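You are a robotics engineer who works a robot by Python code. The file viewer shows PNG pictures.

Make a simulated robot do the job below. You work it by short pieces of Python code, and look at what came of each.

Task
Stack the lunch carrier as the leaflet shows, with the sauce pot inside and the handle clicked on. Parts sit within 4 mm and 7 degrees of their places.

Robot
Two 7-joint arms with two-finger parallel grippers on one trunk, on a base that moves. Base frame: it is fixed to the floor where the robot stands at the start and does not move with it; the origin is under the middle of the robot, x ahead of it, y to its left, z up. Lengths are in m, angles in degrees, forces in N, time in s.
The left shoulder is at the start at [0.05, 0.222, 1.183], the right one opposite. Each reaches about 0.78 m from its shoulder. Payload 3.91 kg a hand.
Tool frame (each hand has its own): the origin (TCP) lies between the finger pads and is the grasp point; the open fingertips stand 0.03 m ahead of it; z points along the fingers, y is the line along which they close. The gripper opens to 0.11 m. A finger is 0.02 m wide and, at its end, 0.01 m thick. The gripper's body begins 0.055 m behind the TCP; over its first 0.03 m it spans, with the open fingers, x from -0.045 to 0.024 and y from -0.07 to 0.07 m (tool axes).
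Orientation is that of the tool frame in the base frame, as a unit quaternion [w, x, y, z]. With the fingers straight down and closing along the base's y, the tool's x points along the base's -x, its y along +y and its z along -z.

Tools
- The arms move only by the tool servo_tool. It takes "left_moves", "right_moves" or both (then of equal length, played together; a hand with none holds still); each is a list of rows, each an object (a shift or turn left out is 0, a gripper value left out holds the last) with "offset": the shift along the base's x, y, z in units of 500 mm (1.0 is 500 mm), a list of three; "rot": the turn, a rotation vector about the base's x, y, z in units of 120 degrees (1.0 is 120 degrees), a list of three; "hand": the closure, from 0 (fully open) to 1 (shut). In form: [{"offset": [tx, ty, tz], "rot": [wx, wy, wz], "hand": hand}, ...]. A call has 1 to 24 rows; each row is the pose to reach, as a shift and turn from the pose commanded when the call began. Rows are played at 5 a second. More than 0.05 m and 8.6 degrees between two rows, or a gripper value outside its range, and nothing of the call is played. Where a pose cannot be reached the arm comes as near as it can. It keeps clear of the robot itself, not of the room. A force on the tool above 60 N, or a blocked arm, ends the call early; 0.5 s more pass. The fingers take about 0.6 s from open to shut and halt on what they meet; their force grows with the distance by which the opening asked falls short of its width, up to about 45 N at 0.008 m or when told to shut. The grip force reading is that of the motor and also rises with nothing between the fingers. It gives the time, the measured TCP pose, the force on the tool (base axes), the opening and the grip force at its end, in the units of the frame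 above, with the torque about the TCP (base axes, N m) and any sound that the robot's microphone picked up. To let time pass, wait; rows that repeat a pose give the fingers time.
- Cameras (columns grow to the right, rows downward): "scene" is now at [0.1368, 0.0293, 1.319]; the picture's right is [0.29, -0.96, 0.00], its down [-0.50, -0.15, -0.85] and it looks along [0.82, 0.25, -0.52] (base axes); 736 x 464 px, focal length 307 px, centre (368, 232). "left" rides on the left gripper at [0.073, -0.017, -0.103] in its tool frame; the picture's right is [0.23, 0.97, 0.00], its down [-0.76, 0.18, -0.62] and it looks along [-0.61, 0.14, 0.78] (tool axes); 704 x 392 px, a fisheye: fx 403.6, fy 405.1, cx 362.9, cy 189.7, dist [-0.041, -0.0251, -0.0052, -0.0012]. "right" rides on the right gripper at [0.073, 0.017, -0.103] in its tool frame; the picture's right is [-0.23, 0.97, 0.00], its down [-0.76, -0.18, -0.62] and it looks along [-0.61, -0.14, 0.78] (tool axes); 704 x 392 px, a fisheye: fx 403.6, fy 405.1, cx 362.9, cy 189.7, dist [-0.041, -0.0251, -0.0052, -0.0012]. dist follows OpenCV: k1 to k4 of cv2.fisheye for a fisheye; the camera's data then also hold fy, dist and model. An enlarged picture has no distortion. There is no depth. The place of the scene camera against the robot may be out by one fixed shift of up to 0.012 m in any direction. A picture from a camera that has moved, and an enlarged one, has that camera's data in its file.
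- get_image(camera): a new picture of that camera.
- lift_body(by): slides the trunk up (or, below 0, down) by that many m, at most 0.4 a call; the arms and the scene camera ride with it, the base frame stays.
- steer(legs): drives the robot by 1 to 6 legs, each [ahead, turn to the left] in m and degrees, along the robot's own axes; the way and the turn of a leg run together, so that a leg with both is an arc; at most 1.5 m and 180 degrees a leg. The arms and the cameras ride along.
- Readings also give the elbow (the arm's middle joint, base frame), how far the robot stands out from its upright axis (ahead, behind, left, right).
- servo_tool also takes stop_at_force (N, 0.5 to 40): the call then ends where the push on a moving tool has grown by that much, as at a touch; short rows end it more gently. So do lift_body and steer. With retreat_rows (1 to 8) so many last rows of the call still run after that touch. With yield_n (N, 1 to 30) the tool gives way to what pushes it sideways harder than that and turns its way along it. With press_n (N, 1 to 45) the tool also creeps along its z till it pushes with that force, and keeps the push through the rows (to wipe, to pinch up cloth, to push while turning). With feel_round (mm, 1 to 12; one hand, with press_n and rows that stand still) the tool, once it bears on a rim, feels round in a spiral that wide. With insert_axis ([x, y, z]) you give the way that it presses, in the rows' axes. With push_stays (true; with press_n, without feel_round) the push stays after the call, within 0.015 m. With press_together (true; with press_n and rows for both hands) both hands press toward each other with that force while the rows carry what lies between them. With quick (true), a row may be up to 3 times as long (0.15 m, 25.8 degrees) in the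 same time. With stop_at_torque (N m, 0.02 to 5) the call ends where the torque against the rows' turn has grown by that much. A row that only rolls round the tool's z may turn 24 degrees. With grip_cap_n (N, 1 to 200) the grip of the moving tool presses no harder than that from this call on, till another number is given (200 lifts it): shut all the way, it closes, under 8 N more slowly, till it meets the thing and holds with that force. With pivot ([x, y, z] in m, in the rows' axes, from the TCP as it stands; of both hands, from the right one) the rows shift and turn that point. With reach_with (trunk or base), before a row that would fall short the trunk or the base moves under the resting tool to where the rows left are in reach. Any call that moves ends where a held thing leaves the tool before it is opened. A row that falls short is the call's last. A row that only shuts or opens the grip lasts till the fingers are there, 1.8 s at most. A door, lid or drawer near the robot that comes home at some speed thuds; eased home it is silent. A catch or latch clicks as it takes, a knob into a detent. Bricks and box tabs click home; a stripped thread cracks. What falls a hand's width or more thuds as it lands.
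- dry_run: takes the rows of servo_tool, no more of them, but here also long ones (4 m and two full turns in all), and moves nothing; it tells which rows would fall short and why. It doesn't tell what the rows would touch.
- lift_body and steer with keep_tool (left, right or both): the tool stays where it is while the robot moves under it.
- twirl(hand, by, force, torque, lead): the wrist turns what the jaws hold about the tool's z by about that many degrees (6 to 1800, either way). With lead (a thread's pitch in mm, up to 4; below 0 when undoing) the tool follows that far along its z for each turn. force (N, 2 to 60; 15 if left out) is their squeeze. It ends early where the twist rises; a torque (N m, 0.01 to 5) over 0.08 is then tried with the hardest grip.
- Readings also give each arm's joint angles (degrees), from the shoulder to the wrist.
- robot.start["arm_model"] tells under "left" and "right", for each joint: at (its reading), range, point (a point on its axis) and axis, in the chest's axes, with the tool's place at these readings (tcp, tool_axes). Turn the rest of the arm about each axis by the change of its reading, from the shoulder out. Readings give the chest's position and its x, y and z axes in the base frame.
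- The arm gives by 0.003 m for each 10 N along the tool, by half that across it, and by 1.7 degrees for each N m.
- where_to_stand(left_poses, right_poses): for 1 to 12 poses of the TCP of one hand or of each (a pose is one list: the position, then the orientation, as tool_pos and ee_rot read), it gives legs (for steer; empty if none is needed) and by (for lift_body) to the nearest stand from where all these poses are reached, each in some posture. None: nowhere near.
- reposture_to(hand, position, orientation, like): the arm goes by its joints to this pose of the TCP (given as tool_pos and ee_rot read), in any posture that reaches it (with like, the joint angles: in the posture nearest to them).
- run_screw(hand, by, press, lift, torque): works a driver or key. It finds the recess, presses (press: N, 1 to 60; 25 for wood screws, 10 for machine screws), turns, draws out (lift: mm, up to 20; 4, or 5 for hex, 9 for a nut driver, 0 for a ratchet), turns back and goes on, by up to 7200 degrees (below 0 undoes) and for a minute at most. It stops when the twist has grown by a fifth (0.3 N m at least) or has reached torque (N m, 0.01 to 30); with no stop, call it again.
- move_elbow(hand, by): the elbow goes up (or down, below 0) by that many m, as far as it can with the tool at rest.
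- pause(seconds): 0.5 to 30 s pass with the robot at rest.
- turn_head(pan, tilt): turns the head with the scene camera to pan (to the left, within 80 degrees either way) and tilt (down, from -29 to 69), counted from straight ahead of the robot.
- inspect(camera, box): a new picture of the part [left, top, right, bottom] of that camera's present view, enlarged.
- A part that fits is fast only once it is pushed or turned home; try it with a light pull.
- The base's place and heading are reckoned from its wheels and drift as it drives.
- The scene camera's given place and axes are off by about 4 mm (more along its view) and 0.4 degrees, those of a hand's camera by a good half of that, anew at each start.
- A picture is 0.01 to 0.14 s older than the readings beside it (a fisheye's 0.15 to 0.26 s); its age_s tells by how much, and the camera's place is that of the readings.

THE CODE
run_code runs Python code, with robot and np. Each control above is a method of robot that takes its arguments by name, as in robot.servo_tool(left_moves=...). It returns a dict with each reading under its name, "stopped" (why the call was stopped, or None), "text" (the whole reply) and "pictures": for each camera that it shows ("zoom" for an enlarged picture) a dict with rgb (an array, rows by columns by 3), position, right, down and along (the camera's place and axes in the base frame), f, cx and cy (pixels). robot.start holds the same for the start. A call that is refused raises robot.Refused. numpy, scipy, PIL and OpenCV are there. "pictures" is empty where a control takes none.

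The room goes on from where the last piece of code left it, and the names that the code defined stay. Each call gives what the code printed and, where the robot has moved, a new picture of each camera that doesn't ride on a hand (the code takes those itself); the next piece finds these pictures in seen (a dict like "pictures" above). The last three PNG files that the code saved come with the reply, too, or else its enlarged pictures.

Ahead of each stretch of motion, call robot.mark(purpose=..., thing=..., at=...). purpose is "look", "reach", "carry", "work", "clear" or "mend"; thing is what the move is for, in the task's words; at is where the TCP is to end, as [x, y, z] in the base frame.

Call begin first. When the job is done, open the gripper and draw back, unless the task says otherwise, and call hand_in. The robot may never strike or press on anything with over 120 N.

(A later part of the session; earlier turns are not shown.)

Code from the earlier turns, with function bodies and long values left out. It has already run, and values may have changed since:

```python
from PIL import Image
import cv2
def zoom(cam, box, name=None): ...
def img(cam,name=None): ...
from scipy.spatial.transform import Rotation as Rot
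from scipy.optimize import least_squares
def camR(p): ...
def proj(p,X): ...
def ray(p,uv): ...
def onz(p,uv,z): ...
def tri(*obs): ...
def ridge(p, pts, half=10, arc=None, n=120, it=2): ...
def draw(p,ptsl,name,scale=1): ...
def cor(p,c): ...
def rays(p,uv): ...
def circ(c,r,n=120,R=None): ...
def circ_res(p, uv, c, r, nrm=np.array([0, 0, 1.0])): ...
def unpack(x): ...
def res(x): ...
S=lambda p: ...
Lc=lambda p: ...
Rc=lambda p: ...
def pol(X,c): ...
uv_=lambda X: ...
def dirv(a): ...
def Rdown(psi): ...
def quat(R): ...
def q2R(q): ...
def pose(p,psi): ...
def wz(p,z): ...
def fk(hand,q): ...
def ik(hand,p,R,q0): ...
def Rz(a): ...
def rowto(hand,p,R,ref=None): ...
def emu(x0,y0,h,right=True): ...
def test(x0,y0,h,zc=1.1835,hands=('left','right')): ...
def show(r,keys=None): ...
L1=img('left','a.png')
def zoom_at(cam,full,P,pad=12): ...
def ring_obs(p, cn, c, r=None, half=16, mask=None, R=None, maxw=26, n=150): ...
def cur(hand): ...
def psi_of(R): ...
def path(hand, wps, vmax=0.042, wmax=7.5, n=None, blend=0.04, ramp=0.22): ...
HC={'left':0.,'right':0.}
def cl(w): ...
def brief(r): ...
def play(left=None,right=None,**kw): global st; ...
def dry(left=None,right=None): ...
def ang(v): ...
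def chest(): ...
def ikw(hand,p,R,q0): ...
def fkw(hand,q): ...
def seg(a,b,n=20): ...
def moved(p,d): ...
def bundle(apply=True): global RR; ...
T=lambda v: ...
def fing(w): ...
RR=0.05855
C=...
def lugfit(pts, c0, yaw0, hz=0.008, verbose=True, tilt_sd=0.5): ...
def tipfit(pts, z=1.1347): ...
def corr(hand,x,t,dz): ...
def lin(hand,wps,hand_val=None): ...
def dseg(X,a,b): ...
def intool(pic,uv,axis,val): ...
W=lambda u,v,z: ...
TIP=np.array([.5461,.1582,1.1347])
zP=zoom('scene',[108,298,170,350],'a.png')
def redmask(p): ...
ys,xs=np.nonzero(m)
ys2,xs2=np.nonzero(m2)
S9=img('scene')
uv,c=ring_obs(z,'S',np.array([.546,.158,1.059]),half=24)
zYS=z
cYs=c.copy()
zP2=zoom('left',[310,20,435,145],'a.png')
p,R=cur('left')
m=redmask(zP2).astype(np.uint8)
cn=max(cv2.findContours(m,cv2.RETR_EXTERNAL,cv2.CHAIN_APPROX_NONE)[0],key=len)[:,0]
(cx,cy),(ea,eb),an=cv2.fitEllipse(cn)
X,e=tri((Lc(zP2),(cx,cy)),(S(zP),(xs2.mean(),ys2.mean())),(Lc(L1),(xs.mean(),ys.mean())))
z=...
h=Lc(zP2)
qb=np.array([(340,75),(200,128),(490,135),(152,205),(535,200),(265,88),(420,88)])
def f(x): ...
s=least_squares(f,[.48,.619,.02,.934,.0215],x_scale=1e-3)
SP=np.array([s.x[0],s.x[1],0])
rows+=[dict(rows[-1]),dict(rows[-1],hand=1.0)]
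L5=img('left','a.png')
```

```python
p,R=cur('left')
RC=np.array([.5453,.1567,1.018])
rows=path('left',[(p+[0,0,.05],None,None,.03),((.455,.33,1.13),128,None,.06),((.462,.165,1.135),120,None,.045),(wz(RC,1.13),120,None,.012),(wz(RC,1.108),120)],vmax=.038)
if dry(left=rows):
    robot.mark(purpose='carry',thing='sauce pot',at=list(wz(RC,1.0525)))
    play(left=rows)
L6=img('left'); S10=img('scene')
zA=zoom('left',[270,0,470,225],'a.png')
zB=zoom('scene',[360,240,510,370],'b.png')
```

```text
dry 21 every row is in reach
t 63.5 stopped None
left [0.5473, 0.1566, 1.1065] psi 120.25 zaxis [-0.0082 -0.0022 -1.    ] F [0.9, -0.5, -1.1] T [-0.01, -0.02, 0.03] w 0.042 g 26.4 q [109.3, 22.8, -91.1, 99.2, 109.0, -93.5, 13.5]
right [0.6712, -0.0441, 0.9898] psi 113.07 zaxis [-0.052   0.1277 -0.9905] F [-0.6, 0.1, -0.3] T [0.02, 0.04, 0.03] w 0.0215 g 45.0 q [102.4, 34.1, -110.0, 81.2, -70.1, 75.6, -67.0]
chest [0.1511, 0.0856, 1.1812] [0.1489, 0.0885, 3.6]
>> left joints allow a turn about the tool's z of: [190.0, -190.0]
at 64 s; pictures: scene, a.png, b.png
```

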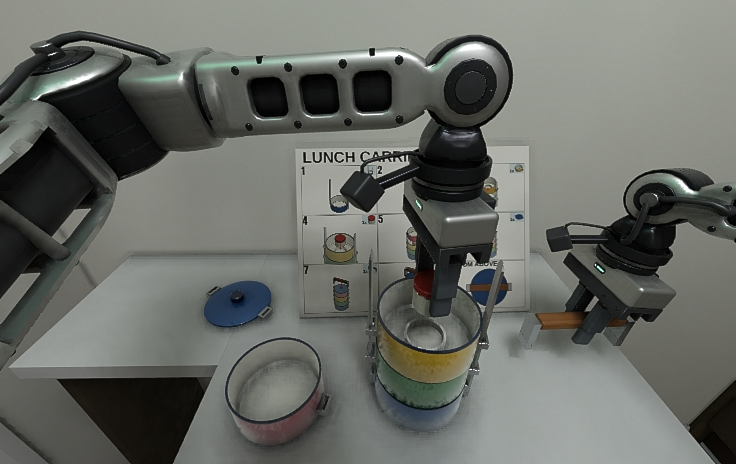

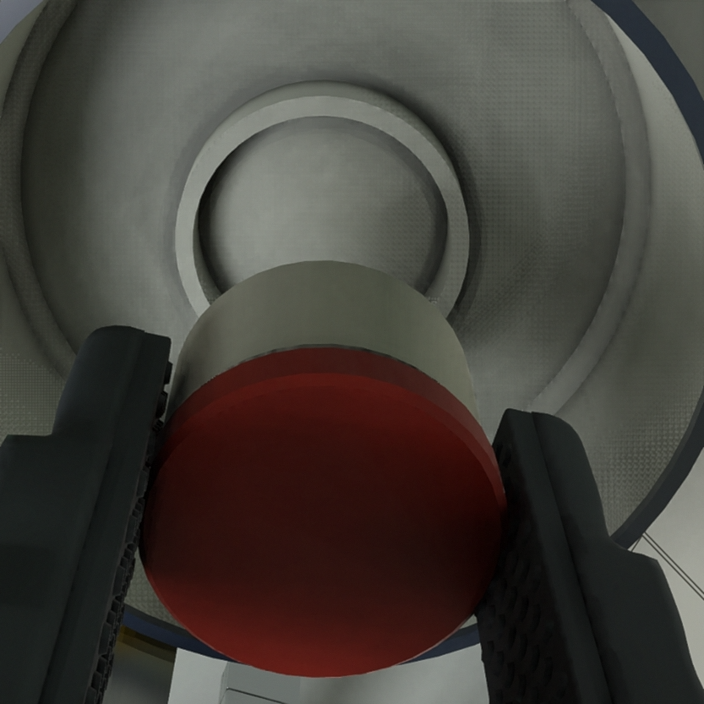

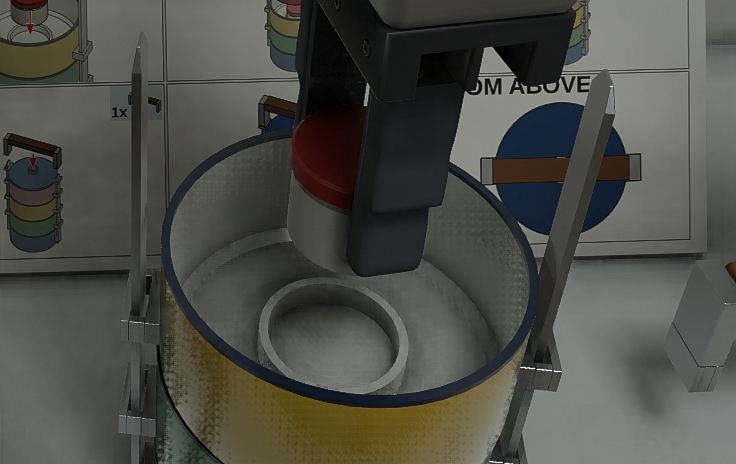

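```python
p,R=cur('left'); h=Lc(zA); s_=S(zB)
def fitc(pic,q,z,r,c0):
    f=least_squares(lambda x:circ_res(pic,np.array(q,float),np.array([x[0],x[1],z]),x[2] if r is None else r)*pic['f'],[c0[0],c0[1],.022],x_scale=1e-3); return f.x,np.abs(f.fun).max().round(1)
rin=[(193,240),(322,116),(449,240),(225,158),(415,155),(207,295)]; sb=[(322,261),(250,277),(400,279),(205,313),(445,315),(178,362)]
for dz in (0,-.0015,-.003):
    print('hand ring',fitc(h,rin,1.0178+dz,None,RC),'sauce',fitc(h,sb,p[2]-.0457,None,RC))
print('scene ring',fitc(s_,[(269,320),(330,286),(399,345),(290,295),(375,300)],1.0178,None,RC),'sauce',fitc(s_,[(288,228),(300,250),(320,266),(348,274)],p[2]-.0442,.0209,RC))
uv,c=ring_obs(zB,'S',np.array([.5453,.1567,1.0588]),half=16); print('rim scene',c,len(uv))
z=zoom_at('left',L6,circ(np.array([.5453,.1567,1.0588]),.062),pad=4); uv,c=ring_obs(z,'L',np.array([.5453,.1567,1.0588]),half=20); print('rim hand',c,len(uv))
draw(z,[uv],'a.png')
```

```text
hand ring (array([0.5428, 0.1573, 0.0219]), np.float64(0.6)) sauce (array([0.5481, 0.1531, 0.0219]), np.float64(0.6))
hand ring (array([0.5432, 0.1569, 0.022 ]), np.float64(0.6)) sauce (array([0.5481, 0.1531, 0.0219]), np.float64(0.6))
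hand ring (array([0.5436, 0.1565, 0.0222]), np.float64(0.6)) sauce (array([0.5481, 0.1531, 0.0219]), np.float64(0.6))
scene ring (array([0.5448, 0.1562, 0.0223]), np.float64(1.5)) sauce (array([0.5514, 0.156 , 0.022 ]), np.float64(0.7))
rim scene [0.5455 0.1567 1.0588] 97
rim hand [0.5437 0.1567 1.0571] 58
at 64 s; pictures: a.png
```

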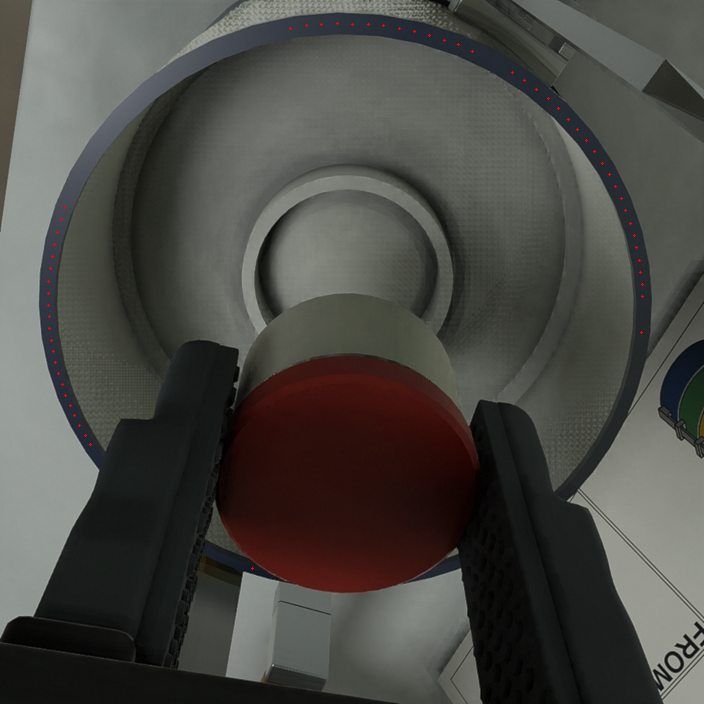

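```python
zB2=zoom('scene',[395,262,465,352]); 
zA2=zoom('left',[280,55,445,225])
def bright(p,name,g=.6,sc=1.5):
    im=np.clip(255*(p['rgb']/255.)**g,0,255).astype(np.uint8); Image.fromarray(cv2.resize(im,None,fx=sc,fy=sc,interpolation=cv2.INTER_CUBIC)).save(name)
bright(zB2,'a.png',sc=2); bright(zA2,'b.png',sc=1)
d=np.abs(L5['rgb'].astype(int)-L6['rgb']); 
m5=redmask(L5); m6=redmask(L6); print([np.array(np.nonzero(m[60:230,280:440])).mean(1) for m in (m5,m6)])
```

```text
[array([98.1757, 80.4312]), array([98.3434, 80.1942])]
at 64 s; pictures: a.png, b.png
```

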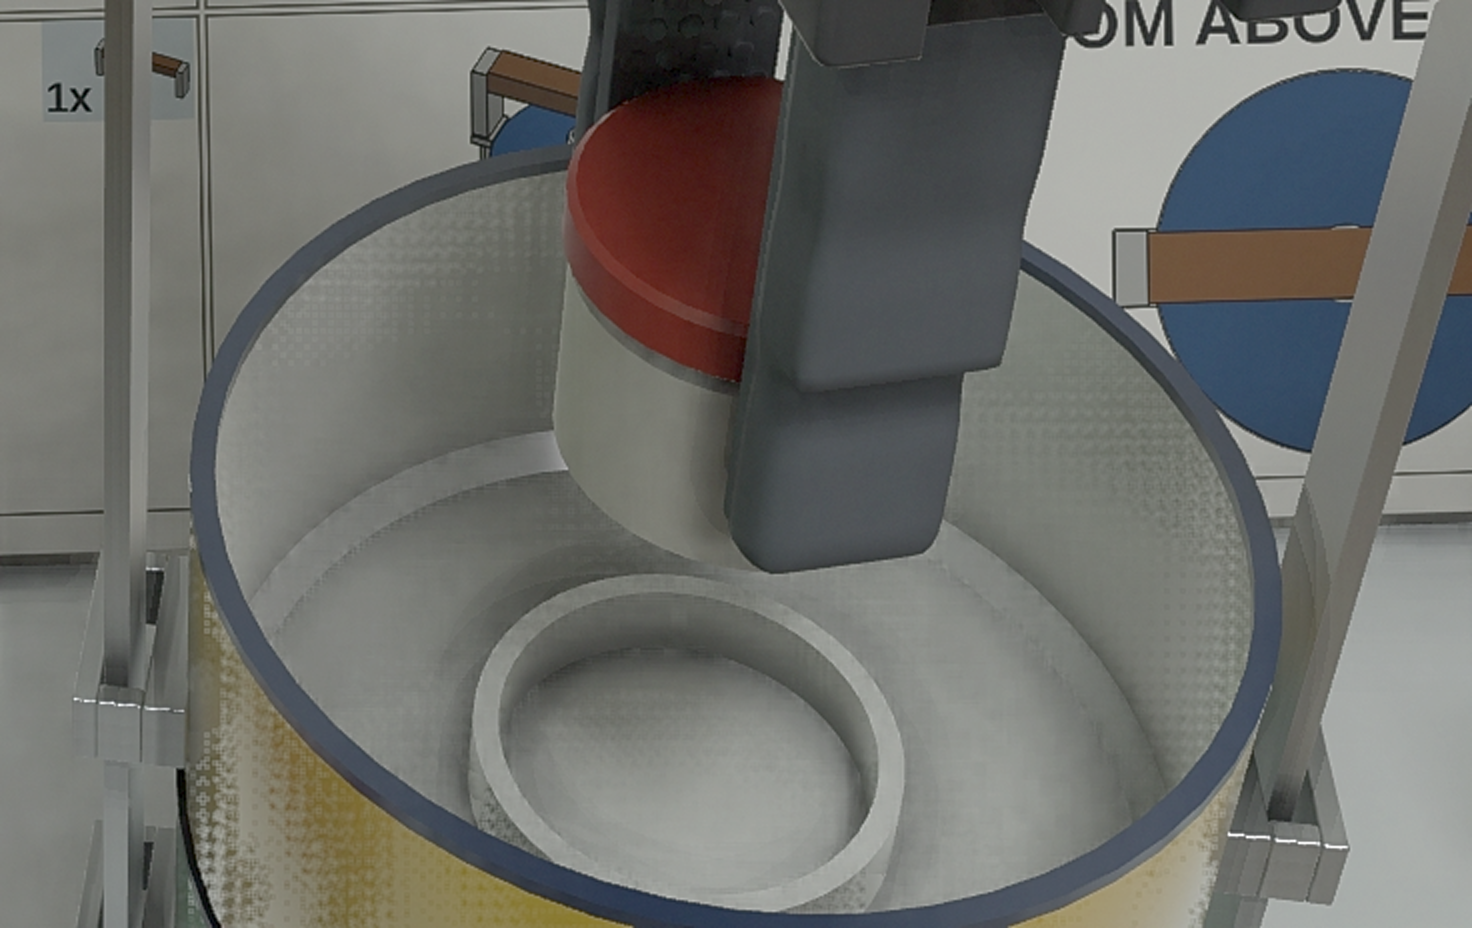

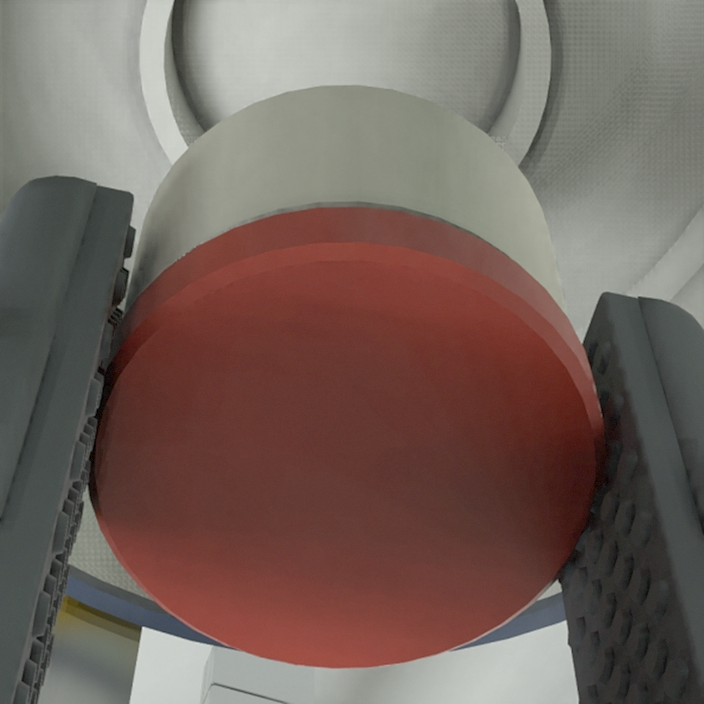

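```python
sS=S(zB2); 
ringS=np.array([(498,720),(530,640),(600,599),(680,593),(780,628),(850,695),(879,780),(840,865),(530,820)])/2
botS=np.array([(554,420),(570,472),(610,518),(680,557),(740,569)])/2
topS=np.array([(567,185),(590,125),(660,88),(740,77),(590,255),(660,312),(740,337)])/2
botH=np.array([(340,85),(250,103),(430,103),(190,146),(500,148),(155,196),(535,197)])
topH=np.array([(350,242),(220,274),(480,275),(340,668),(200,628),(480,635),(91,480),(604,460),(560,345),(135,345),(120,555)])
rimS,_=ring_obs(zB,'S',np.array([.5453,.1567,1.0588]),half=16)
rimH=uv; zRimH=z
def sh(pic,d): q=dict(pic); q['position']=pic['position']+d; return q
def f(x):
    d=x[0:3]; rc=x[3:6]; rr=x[6]; sc=x[7:10]; H,rb,rl=x[10:13]; n=np.array([x[13],x[14],1.]); n/=np.linalg.norm(n); zr=x[15]
    hA=sh(Lc(zA),d); hB=sh(Lc(zA2),d); hR=sh(Lc(zRimH),d)
    o=[circ_res(sS,ringS,rc,rr)*sS['f']/.7,circ_res(hA,np.array(rin,float),rc,rr)*hA['f'],
       circ_res(sS,botS,sc,rb,n)*sS['f']/.7,circ_res(sS,topS,sc+H*n,rl,n)*sS['f']/.7,
       circ_res(hB,botH,sc,rb,n)*hB['f']/1.5,circ_res(hB,topH,sc+H*n,rl,n)*hB['f']/2,
       circ_res(S(zB),rimS[::6],wz(rc,zr),RR)*zB['f'],circ_res(hR,rimH[::4],wz(rc,zr),RR)*hR['f']/2,(x[13:15]-[.0136,.007])/.01]
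    return np.concatenate(o)
s=least_squares(f,np.r_[.002,0,.0015,.5453,.1567,1.018,.0222,.548,.155,1.062,.034,.021,.022,.01,0,1.0588],x_scale=1e-3)
x=s.x; print('d',x[:3],'ring',x[3:7],'sauce',x[7:13],'tilt',np.degrees(x[13:15]),x[15],'rms',np.sqrt(np.mean(s.fun**2)))
print((x[7:10]-x[3:6])*1000,np.sqrt(np.diag(np.linalg.inv(s.jac.T@s.jac)))[3:10]*1000)
```

```text
d [0.0012 0.0004 0.0008] ring [0.5453 0.1568 1.0169 0.0226] sauce [0.5474 0.1553 1.066  0.0332 0.0209 0.0215] tilt [0.2142 0.9576] 1.0588873624435857 rms 1.3435027384257392
[ 2.0919 -1.4973 49.1951] [0.3997 0.079  0.464  0.06   0.4319 0.1708 0.4613]
at 64 s; pictures: none, as the robot has not moved
```

```python
p,R=cur('left')
Rs=Rot.from_rotvec(np.cross(R[:,2],[0,0,-1.])).as_matrix()@R   # level the tool
tS=np.array([p[0]-.0021,p[1]+.0015,p[2]-.044])+(np.array([0,0,0.]))
# levelling moves the foot (41 mm under the TCP)
foot=np.array([0,0,-.041]); tS[:2]-=((Rs@R.T@foot)-foot)[:2]
rows=lin('left',[(wz(tS,p[2]-d),Rs) for d in (.008,.022,.036,.044)])
play(left=rows)
print(tS,(tS-cur('left')[0])*1000)
zA=zoom('left',[280,30,445,225]); bright(zA,'a.png',sc=1)
zB2=zoom('scene',[395,272,465,362]); bright(zB2,'b.png',sc=2)
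```

```text
t 64.6 stopped None
left [0.5436, 0.1579, 1.0636] psi 120.25 zaxis [ 0.001   0.0017 -1.    ] F [0.1, 0.2, -0.8] T [0.04, -0.02, 0.01] w 0.042 g 26.2 q [105.1, 24.0, -93.7, 103.3, 103.9, -89.3, 15.5]
right [0.6713, -0.0441, 0.9897] psi 113.07 zaxis [-0.052   0.1277 -0.9905] F [0.7, -0.4, -0.9] T [-0.03, 0.0, -0.01] w 0.0215 g 45.1 q [102.4, 34.1, -110.0, 81.2, -70.2, 75.6, -67.0]
chest [0.1512, 0.0856, 1.1812] [0.1489, 0.0885, 3.6]
>> left joints allow a turn about the tool's z of: [190.0, -190.0]
[0.5449 0.158  1.0625] [ 1.2641  0.1092 -1.1   ]
at 65 s; pictures: scene, a.png, b.png
```

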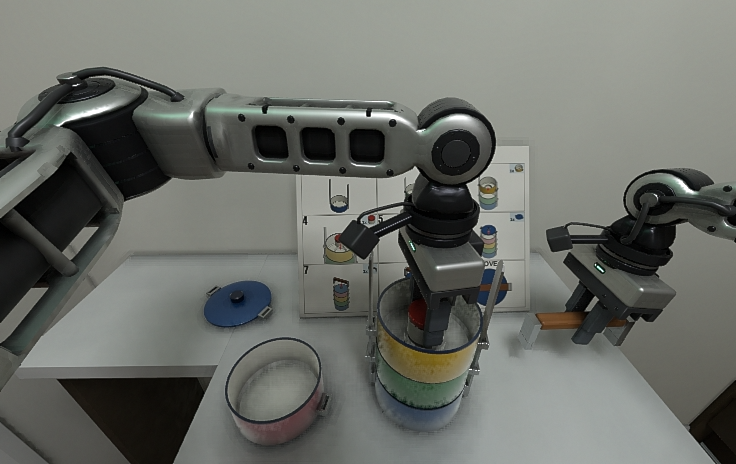

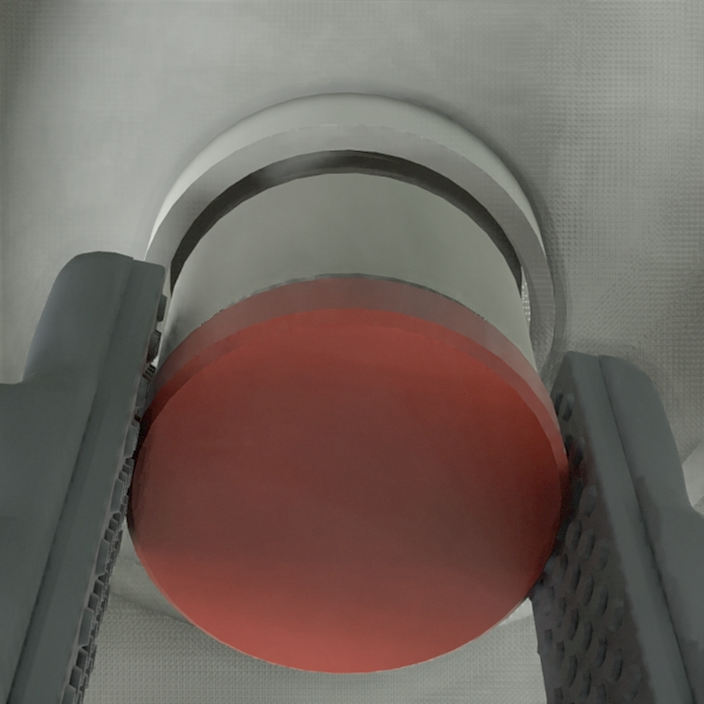

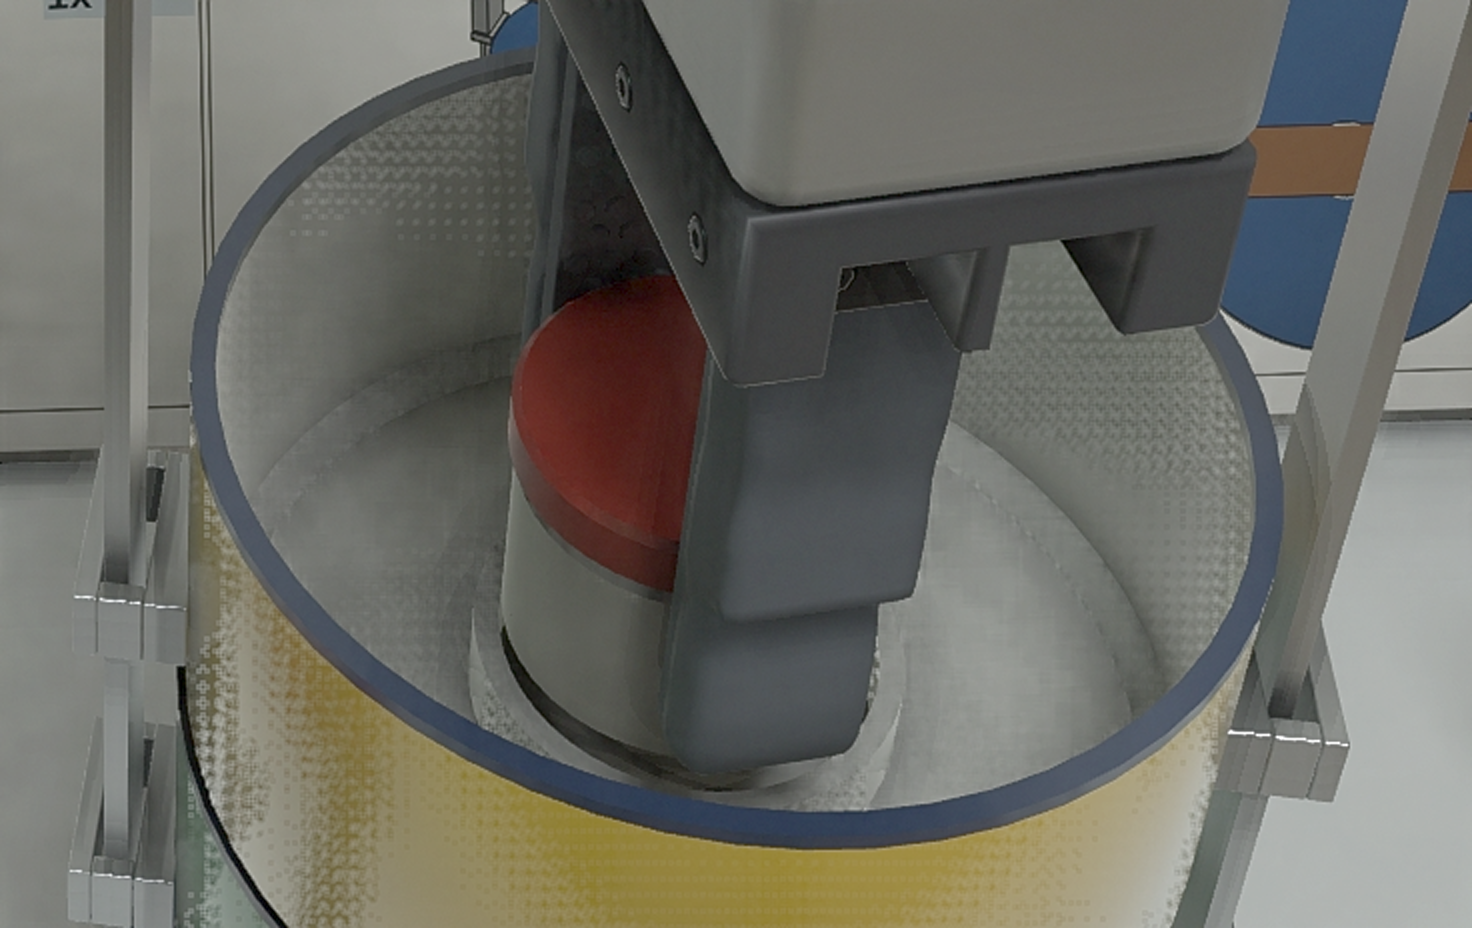

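```python
p,R=cur('left')
d=np.array([.0009,-.0002,0])
rows=lin('left',[(p+d+[0,0,-s],R) for s in (.003,.007,.011,.014,.017,.02)])
play(left=rows,stop_at_force=5)
zA=zoom('left',[280,30,445,225]); bright(zA,'a.png',sc=1)
zB2=zoom('scene',[395,272,465,362]); bright(zB2,'b.png',sc=1)
```

```text
t 66.3 stopped stopped in row 6 (left hand): the force on the tool changed by as much as was asked; the commanded pose now lies on the row's line, as far along as the tool got
left [0.5442, 0.1584, 1.0507] psi 120.25 zaxis [ 0.001   0.0017 -1.    ] F [-0.6, -0.5, 1.2] T [0.02, -0.05, 0.0] w 0.042 g 25.8 q [103.7, 24.0, -94.4, 103.7, 102.3, -88.4, 15.7]
right [0.6711, -0.0441, 0.9897] psi 113.07 zaxis [-0.052   0.1277 -0.9905] F [-0.8, 0.2, -0.9] T [-0.02, 0.0, 0.0] w 0.0215 g 44.7 q [102.4, 34.1, -110.0, 81.2, -70.1, 75.6, -67.0]
chest [0.151, 0.0855, 1.1811] [0.1489, 0.0885, 3.6]
>> left joints allow a turn about the tool's z of: [190.0, -160.0]
>> stopped in row 6 (left hand): the force on the tool changed by as much as was asked; the commanded pose now lies on the row's line, as far along as the tool got
at 66 s; pictures: scene, a.png, b.png
```

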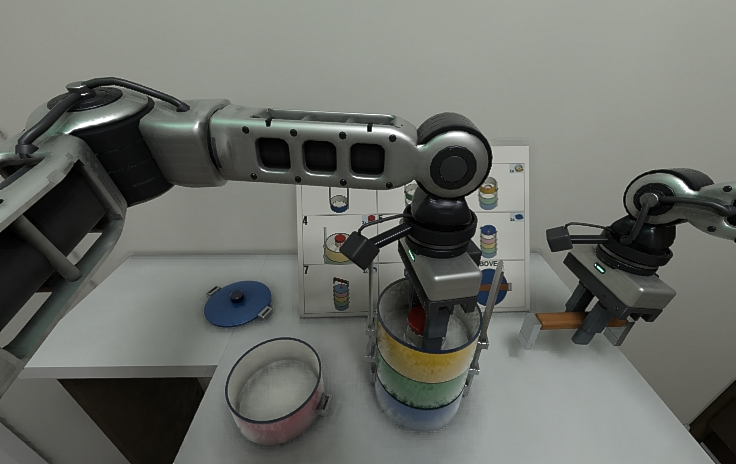

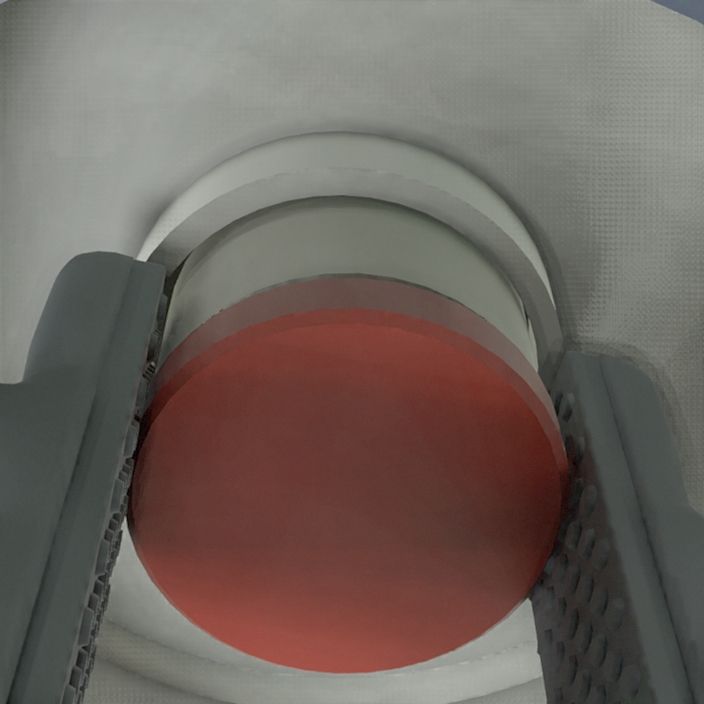

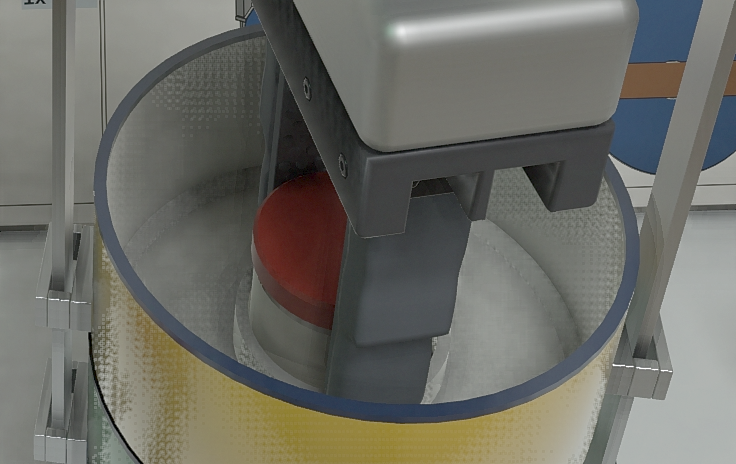

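```python
S11=img('scene')
z=zoom_at('scene',S11,circ(C['pink'],.075)); uv,c=ring_obs(z,'S',C['pink'],half=30); print(c,len(uv)); cP=c
zK=zoom('scene',[300,382,350,426],'a.png')
AP=96.2
pg=cP+RR*dirv(AP+90)
p,R=cur('left')
HC['left']=cl(.058)
wp=[(wz(p,1.135),None,cl(.056),.03),((.445,.17,1.135),112,cl(.045),.04),(wz(pg,1.09),AP,cl(.035),.05),(wz(pg,1.015),AP,cl(.035))]
rows=path('left',wp); dry(left=rows)
rows2=path('left',wp+[(wz(pg,.951),AP),(wz(pg,1.1),AP),((.44,.26,1.207),100),(wz(TIP-RR*dirv(11.5),1.2),101.5)],n=24); dry(left=rows2)
```

```text
[0.4646 0.3311 0.9552] 147
dry 12 every row is in reach
dry 24 every row is in reach
at 66 s; pictures: scene, a.png
```

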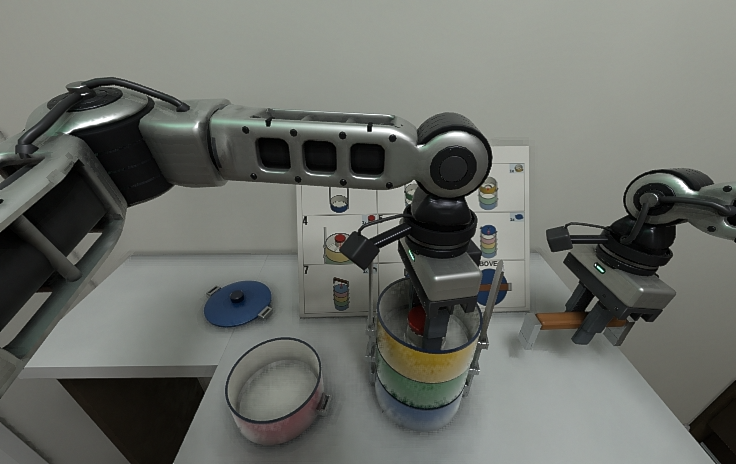

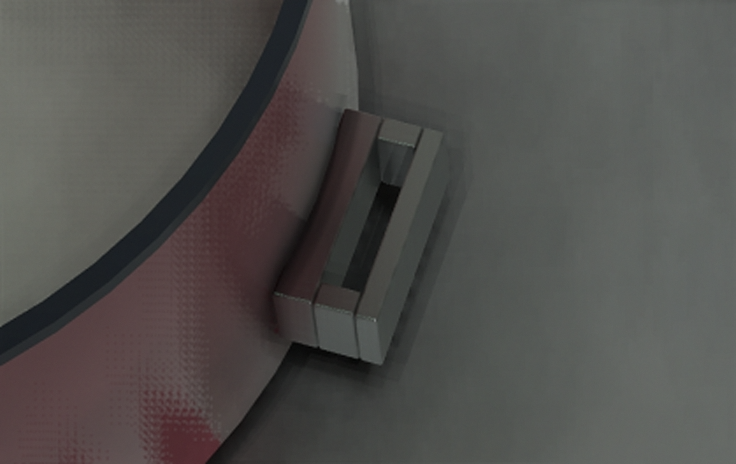

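```python
for z in (.921,.922):
    sl=np.mean([onz(S(zK),q,z) for q in [(380,139),(415,146),(360,291),(322,285)]],0); print(pol(sl,cP),ang(onz(S(zK),(443,132),z)-onz(S(zK),(378,320),z))+90)
robot.mark(purpose='clear',thing='sauce pot',at=list(wz(p,1.135)))
play(left=[{'hand':cl(.058)}],grip_cap_n=200)
p,R=cur('left')
wp=[(wz(p,1.135),None,cl(.056),.03),((.445,.17,1.135),112,cl(.045),.04),(wz(pg,1.09),AP,cl(.035),.05),(wz(pg,1.015),AP,cl(.035))]
rows=path('left',wp,vmax=.036)
robot.mark(purpose='reach',thing='pink pot',at=list(wz(pg,.951)))
play(left=rows)
L7=img('left'); S12=img('scene')
z=zoom_at('left',L7,circ(cP,.063),pad=6); uv,c=ring_obs(z,'L',cP,half=30); print(len(uv),c,(c-cP)*1000); cPh=c
draw(z,[uv],'a.png')
zB2=zoom('scene',[360,262,500,372],'b.png')
```

```text
(66.9, -83.5) 97.1734608343463
(67.2, -84.0) 97.17346083434624
t 66.8 stopped None
left [0.5443, 0.1584, 1.0505] psi 120.25 zaxis [ 0.001   0.0017 -1.    ] F [-0.8, 0.6, 0.1] T [0.01, -0.01, -0.01] w 0.0579 g 0.0 q [103.7, 24.0, -94.4, 103.7, 102.3, -88.4, 15.7]
right [0.6712, -0.0441, 0.9898] psi 113.07 zaxis [-0.052   0.1277 -0.9905] F [0.2, -0.1, -0.9] T [0.01, 0.01, 0.02] w 0.0215 g 44.5 q [102.4, 34.1, -110.0, 81.2, -70.2, 75.6, -67.0]
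chest [0.151, 0.0855, 1.1811] [0.1489, 0.0885, 3.6]
>> left joints allow a turn about the tool's z of: [190.0, -160.0]
t 70.8 stopped None
left [0.4053, 0.3249, 1.015] psi 96.32 zaxis [ 0.0015 -0.0013 -1.    ] F [0.6, -0.7, 0.1] T [-0.02, 0.0, -0.01] w 0.035 g 0.1 q [94.6, 69.4, -89.3, 144.1, 94.9, -91.5, -12.5]
right [0.6712, -0.0452, 0.9897] psi 113.07 zaxis [-0.052   0.1277 -0.9905] F [-0.7, -0.7, -0.6] T [-0.02, 0.0, -0.01] w 0.0215 g 45.0 q [101.9, 34.0, -110.2, 81.2, -70.4, 75.1, -67.1]
chest [0.1508, 0.0877, 1.1858] [0.1489, 0.0885, 3.6]
>> left joints allow a turn about the tool's z of: [160.0, -180.0]
80 [0.4623 0.3316 0.9525] [-2.2959  0.4295 -2.7111]
at 71 s; pictures: scene, a.png, b.png
```

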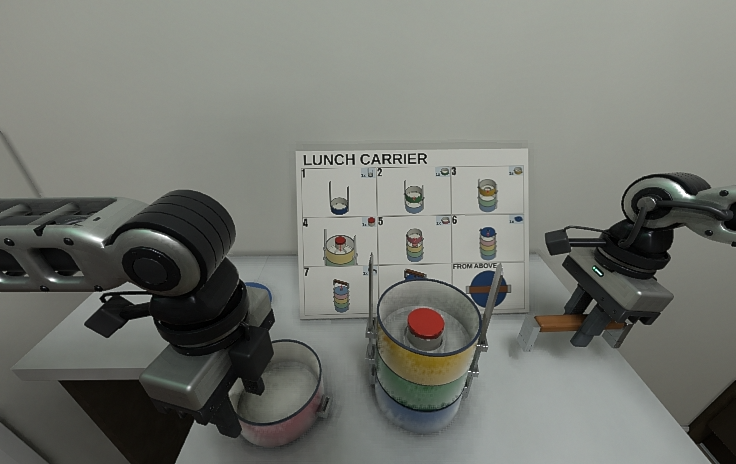

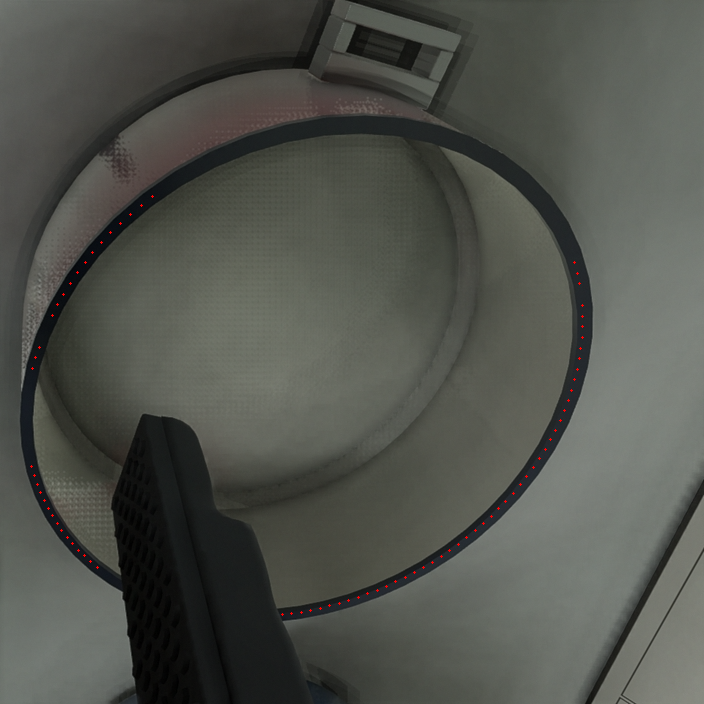

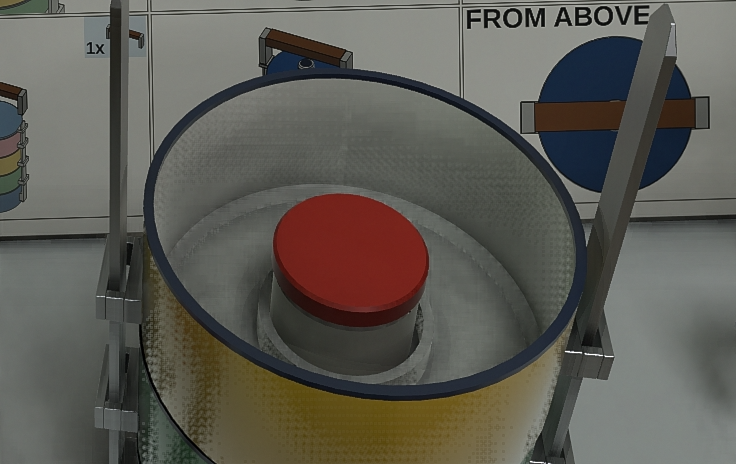

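```python
print([pol(onz(Lc(z),q,.919),cPh) for q in [(335,14),(462,50)]])
pg=np.array([.4628,.3315,0])+RR*dirv(AP+90)
rows=path('left',[(wz(pg,0.985),AP,cl(.03),.02),(wz(pg,0.951),AP,cl(.026))],vmax=.02)
rows+=[dict(rows[-1]),dict(rows[-1],hand=1.0)]
if dry(left=rows): play(left=rows)
L8=img('left','a.png')
```

```text
[(71.7, 107.4), (71.8, 85.2)]
dry 7 every row is in reach
t 73.3 stopped None
left [0.4039, 0.3264, 0.951] psi 96.32 zaxis [ 0.  0. -1.] F [-0.7, 0.4, -0.4] T [0.0, -0.07, 0.03] w 0.0039 g 44.9 q [84.2, 69.3, -96.1, 143.3, 79.6, -84.9, -12.7]
right [0.6715, -0.045, 0.9913] psi 113.07 zaxis [-0.052   0.1277 -0.9905] F [0.5, -0.4, -1.0] T [-0.01, -0.02, 0.03] w 0.0215 g 44.5 q [102.0, 34.0, -110.2, 81.2, -70.4, 75.2, -67.1]
chest [0.1506, 0.0877, 1.1857] [0.1489, 0.0885, 3.6]
>> left joints allow a turn about the tool's z of: [160.0, -180.0]
at 73 s; pictures: scene, a.png
```

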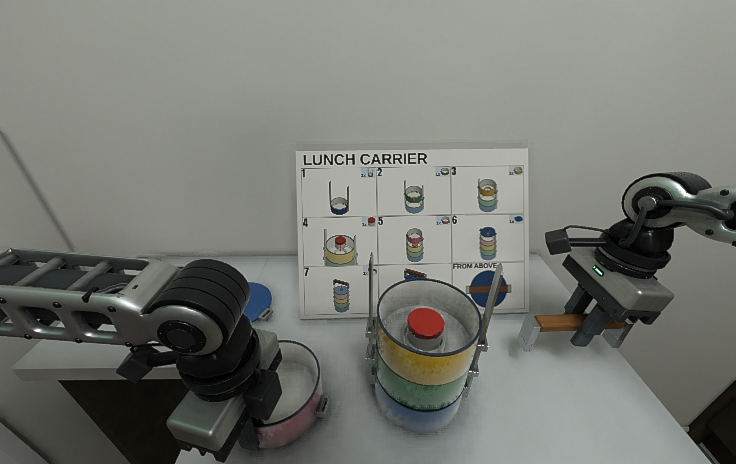

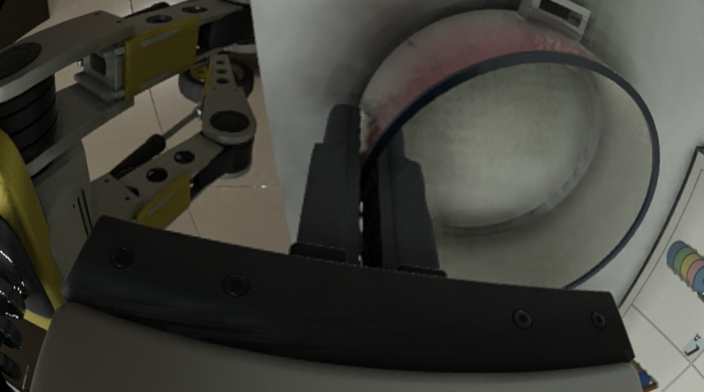

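```python
p,R=cur('left')
TIP=np.array([.5454,.158,1.1347]); AB=101.8
hov=wz(TIP-RR*dirv(AB-90)+[-.0005,0,0],1.193)
rows=path('left',[(p+[.002,0,.03],None,None,.015),((.422,.333,1.06),None,None,.03),((.43,.32,1.21),97,None,.035),((.482,.165,1.205),101,None,.015),(hov,AB+.2)],vmax=.036)
if dry(left=rows):
    robot.mark(purpose='carry',thing='pink pot',at=list(wz(hov,1.107)))
    play(left=rows)
print(hov)
zA=zoom('scene',[340,212,412,272],'a.png')
zB=zoom('scene',[474,222,546,282],'b.png')
```

```text
dry 16 every row is in reach
t 76.9 stopped None
left [0.489, 0.1436, 1.1919] psi 101.77 zaxis [ 0.001   0.0044 -1.    ] F [0.6, 0.3, -2.5] T [-0.04, 0.1, -0.01] w 0.0039 g 44.5 q [121.6, 22.0, -86.9, 102.4, 122.0, -97.8, 1.4]
right [0.6717, -0.0449, 0.9912] psi 113.07 zaxis [-0.052   0.1277 -0.9905] F [0.3, 1.2, -1.6] T [0.01, -0.02, -0.01] w 0.0215 g 45.0 q [102.1, 34.0, -110.1, 81.2, -70.3, 75.3, -67.1]
chest [0.1513, 0.0871, 1.1827] [0.1489, 0.0885, 3.6]
>> left joints allow a turn about the tool's z of: [180.0, -200.0]
[0.4876 0.146  1.193 ]
at 77 s; pictures: scene, a.png, b.png
```

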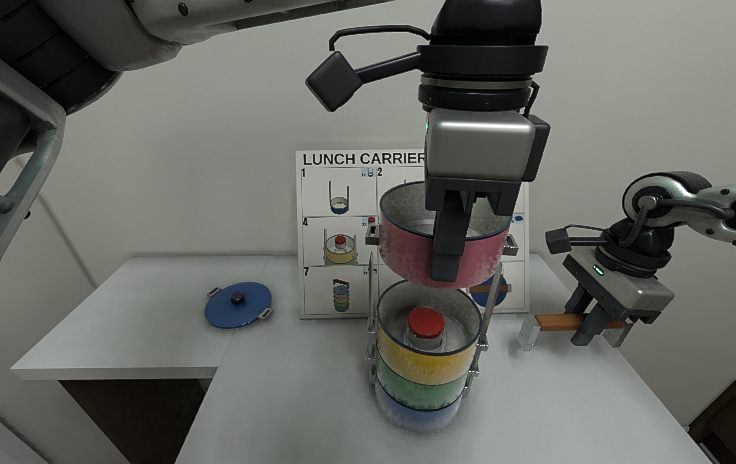

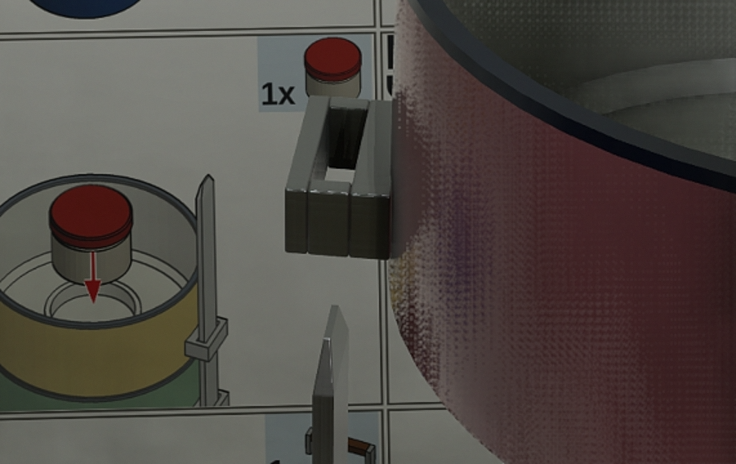

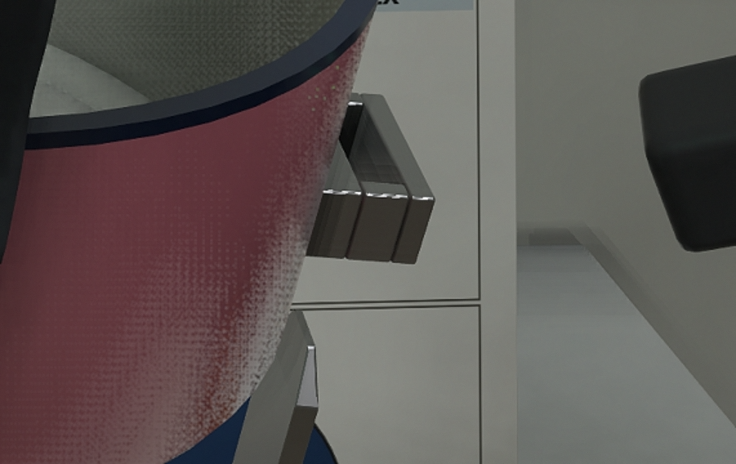

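```python
a=S(zA);b=S(zB)
pts=[(a,(285,189),(1,'o','n',1)),(a,(308,192),(1,'so','n',1)),(a,(350,194),(1,'si','n',1)),(a,(286,251),(1,'o','n',0)),(a,(307,254),(1,'so','n',0)),(a,(349,257),(1,'si','n',0)),(a,(309,95),(1,'o','f',1)),(a,(329,107),(1,'so','sf',1)),(a,(367,109),(1,'si','sf',1)),
(b,(435,199),(-1,'o','n',1)),(b,(411,197),(-1,'so','n',1)),(b,(362,194),(-1,'si','n',1)),(b,(415,265),(-1,'o','n',0)),(b,(391,262),(-1,'so','n',0)),(b,(345,259),(-1,'si','n',0)),(b,(383,95),(-1,'o','f',1)),(b,(363,104),(-1,'so','sf',1))]
x=lugfit(pts,[.545,.156,1.16],AB,hz=.0097,tilt_sd=.3)
t=tipfit([(a,(327,338),(1,-1)),(a,(335,305),(1,1)),(b,(311,346),(-1,-1)),(b,(298,311),(-1,1))])
print((x[:3]-t[:3])*1000,x[3]-t[3])
```

```text
slot-bottom centre [0.5461 0.1567 1.1535] yaw 102.98 tilt [0.2544 0.1002] dims [ 2.7035  2.9105 12.0384  9.3933  9.6259] rms 0.63 sd [0.0002 0.0001 0.0001 0.1797]
tips [  0.5451   0.1575   1.1347 102.2336   0.0039] 0.56
[ 0.978  -0.8345 18.8125] 0.7492861631127425
at 77 s; pictures: none, as the robot has not moved
```

```python
pa,Ra=corr('left',x,t,-(x[2]-t[2])+0.003)
p,R=cur('left')
rows=lin('left',[(wz(pa,p[2]+(pa[2]-p[2])*f)+[.0004,-.0006,0],Ra) for f in (.35,.8,1)])
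play(left=rows)
p,R=cur('left'); e=pa-p; print('err',e*1000)
if np.linalg.norm(e[:2])<0.0025:
    rows=lin('left',[(pa+[0,0,-d],Ra) for d in (.002,.008,.015,.022)])
    play(left=rows,stop_at_force=7)
    print('err',(pa-cur('left')[0])*1000)
zA=zoom('scene',[340,228,412,288],'a.png')
zB=zoom('scene',[468,238,540,298],'b.png')
```

```text
t 77.7 stopped None
left [0.4878, 0.1446, 1.178] psi 101.28 zaxis [-0.0018  0.0041 -1.    ] F [-0.4, -0.2, -1.7] T [-0.03, 0.11, -0.02] w 0.0039 g 44.7 q [120.1, 22.7, -87.5, 104.6, 120.7, -96.4, 1.7]
right [0.6717, -0.045, 0.9912] psi 113.07 zaxis [-0.052   0.1277 -0.9905] F [-0.2, 0.7, -1.1] T [-0.04, -0.02, 0.02] w 0.0215 g 45.4 q [102.1, 34.0, -110.1, 81.2, -70.3, 75.3, -67.1]
chest [0.1514, 0.087, 1.1827] [0.1489, 0.0885, 3.6]
>> left joints allow a turn about the tool's z of: [180.0, -200.0]
err [ 0.0555  0.5818 -1.9125]
t 79.1 stopped None
left [0.4881, 0.1464, 1.1551] psi 100.71 zaxis [ 0.0023  0.0059 -1.    ] F [0.6, -0.4, -1.7] T [-0.01, 0.11, 0.03] w 0.0039 g 45.1 q [118.5, 23.1, -89.5, 107.4, 118.4, -93.5, 2.2]
right [0.6717, -0.045, 0.9911] psi 113.07 zaxis [-0.052   0.1277 -0.9905] F [-0.1, -1.2, -0.5] T [-0.03, -0.01, 0.0] w 0.0215 g 45.1 q [102.1, 34.0, -110.2, 81.2, -70.4, 75.2, -67.1]
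chest [0.1514, 0.0871, 1.1829] [0.1489, 0.0885, 3.6]
>> left joints allow a turn about the tool's z of: [180.0, -200.0]
err [-0.2445 -1.2182 20.9875]
at 79 s; pictures: scene, a.png, b.png
```

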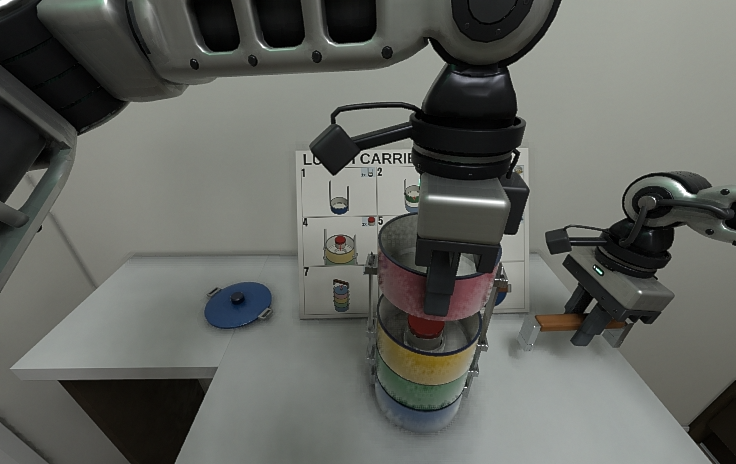

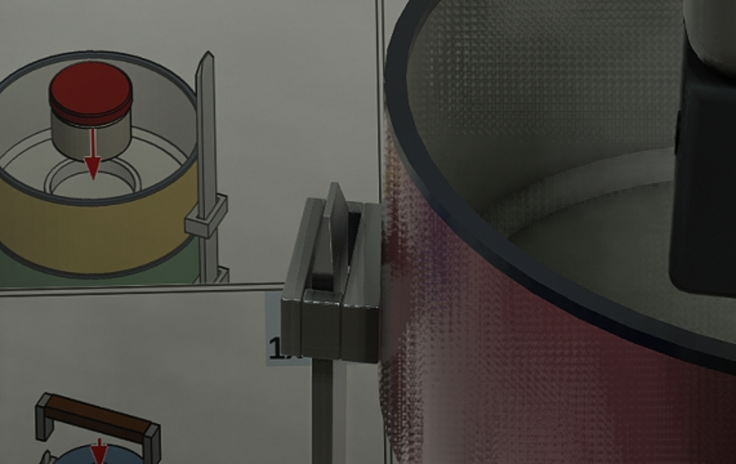

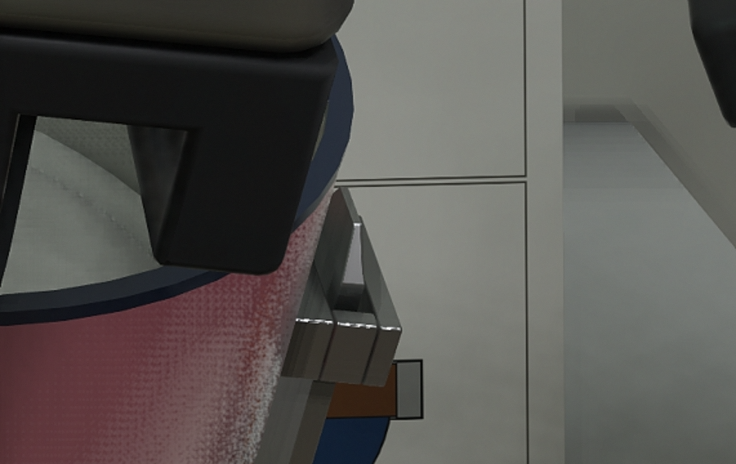

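```python
p,R=cur('left')
d=np.array([0,-.0008,0])
rows=lin('left',[(p+d+[0,0,-s],R) for s in (.006,.018,.031,.038)])
r=play(left=rows)
if not r['stopped']:
    p,R=cur('left')
    rows=lin('left',[(p+[0,0,-s],R) for s in (.004,.007,.01,.013,.016,.019)])
    play(left=rows,stop_at_force=6)
zA=zoom('scene',[345,240,520,445],'a.png')
zLd=zoom('scene',[198,275,280,335],'b.png')
```

```text
t 80.3 stopped None
left [0.4873, 0.1468, 1.1173] psi 100.71 zaxis [ 0.0023  0.0059 -1.    ] F [0.1, 0.2, -1.6] T [-0.03, 0.14, -0.03] w 0.0039 g 44.9 q [115.4, 23.5, -92.7, 111.0, 114.2, -89.1, 3.7]
right [0.6717, -0.045, 0.9912] psi 113.07 zaxis [-0.052   0.1277 -0.9905] F [0.1, -0.2, -1.3] T [-0.04, 0.02, 0.01] w 0.0215 g 44.9 q [102.1, 34.0, -110.2, 81.2, -70.4, 75.2, -67.1]
chest [0.1514, 0.0871, 1.1829] [0.1489, 0.0885, 3.6]
>> left joints allow a turn about the tool's z of: [180.0, -200.0]
t 81.7 stopped stopped in row 5 (left hand): the force on the tool changed by as much as was asked; the commanded pose now lies on the row's line, as far along as the tool got
left [0.4873, 0.1463, 1.1066] psi 100.71 zaxis [ 0.0038  0.0046 -1.    ] F [-1.7, -0.7, -0.9] T [-0.07, 0.09, -0.01] w 0.0039 g 45.6 q [114.3, 23.7, -93.1, 111.9, 112.9, -88.4, 4.2]
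right [0.6714, -0.045, 0.9913] psi 113.07 zaxis [-0.052   0.1277 -0.9905] F [-0.3, 0.8, -1.1] T [0.01, 0.02, -0.02] w 0.0215 g 45.1 q [102.1, 34.0, -110.2, 81.2, -70.3, 75.3, -67.1]
chest [0.1511, 0.0871, 1.1828] [0.1489, 0.0885, 3.6]
>> left joints allow a turn about the tool's z of: [180.0, -200.0]
>> stopped in row 5 (left hand): the force on the tool changed by as much as was asked; the commanded pose now lies on the row's line, as far along as the tool got
at 82 s; pictures: scene, a.png, b.png
```

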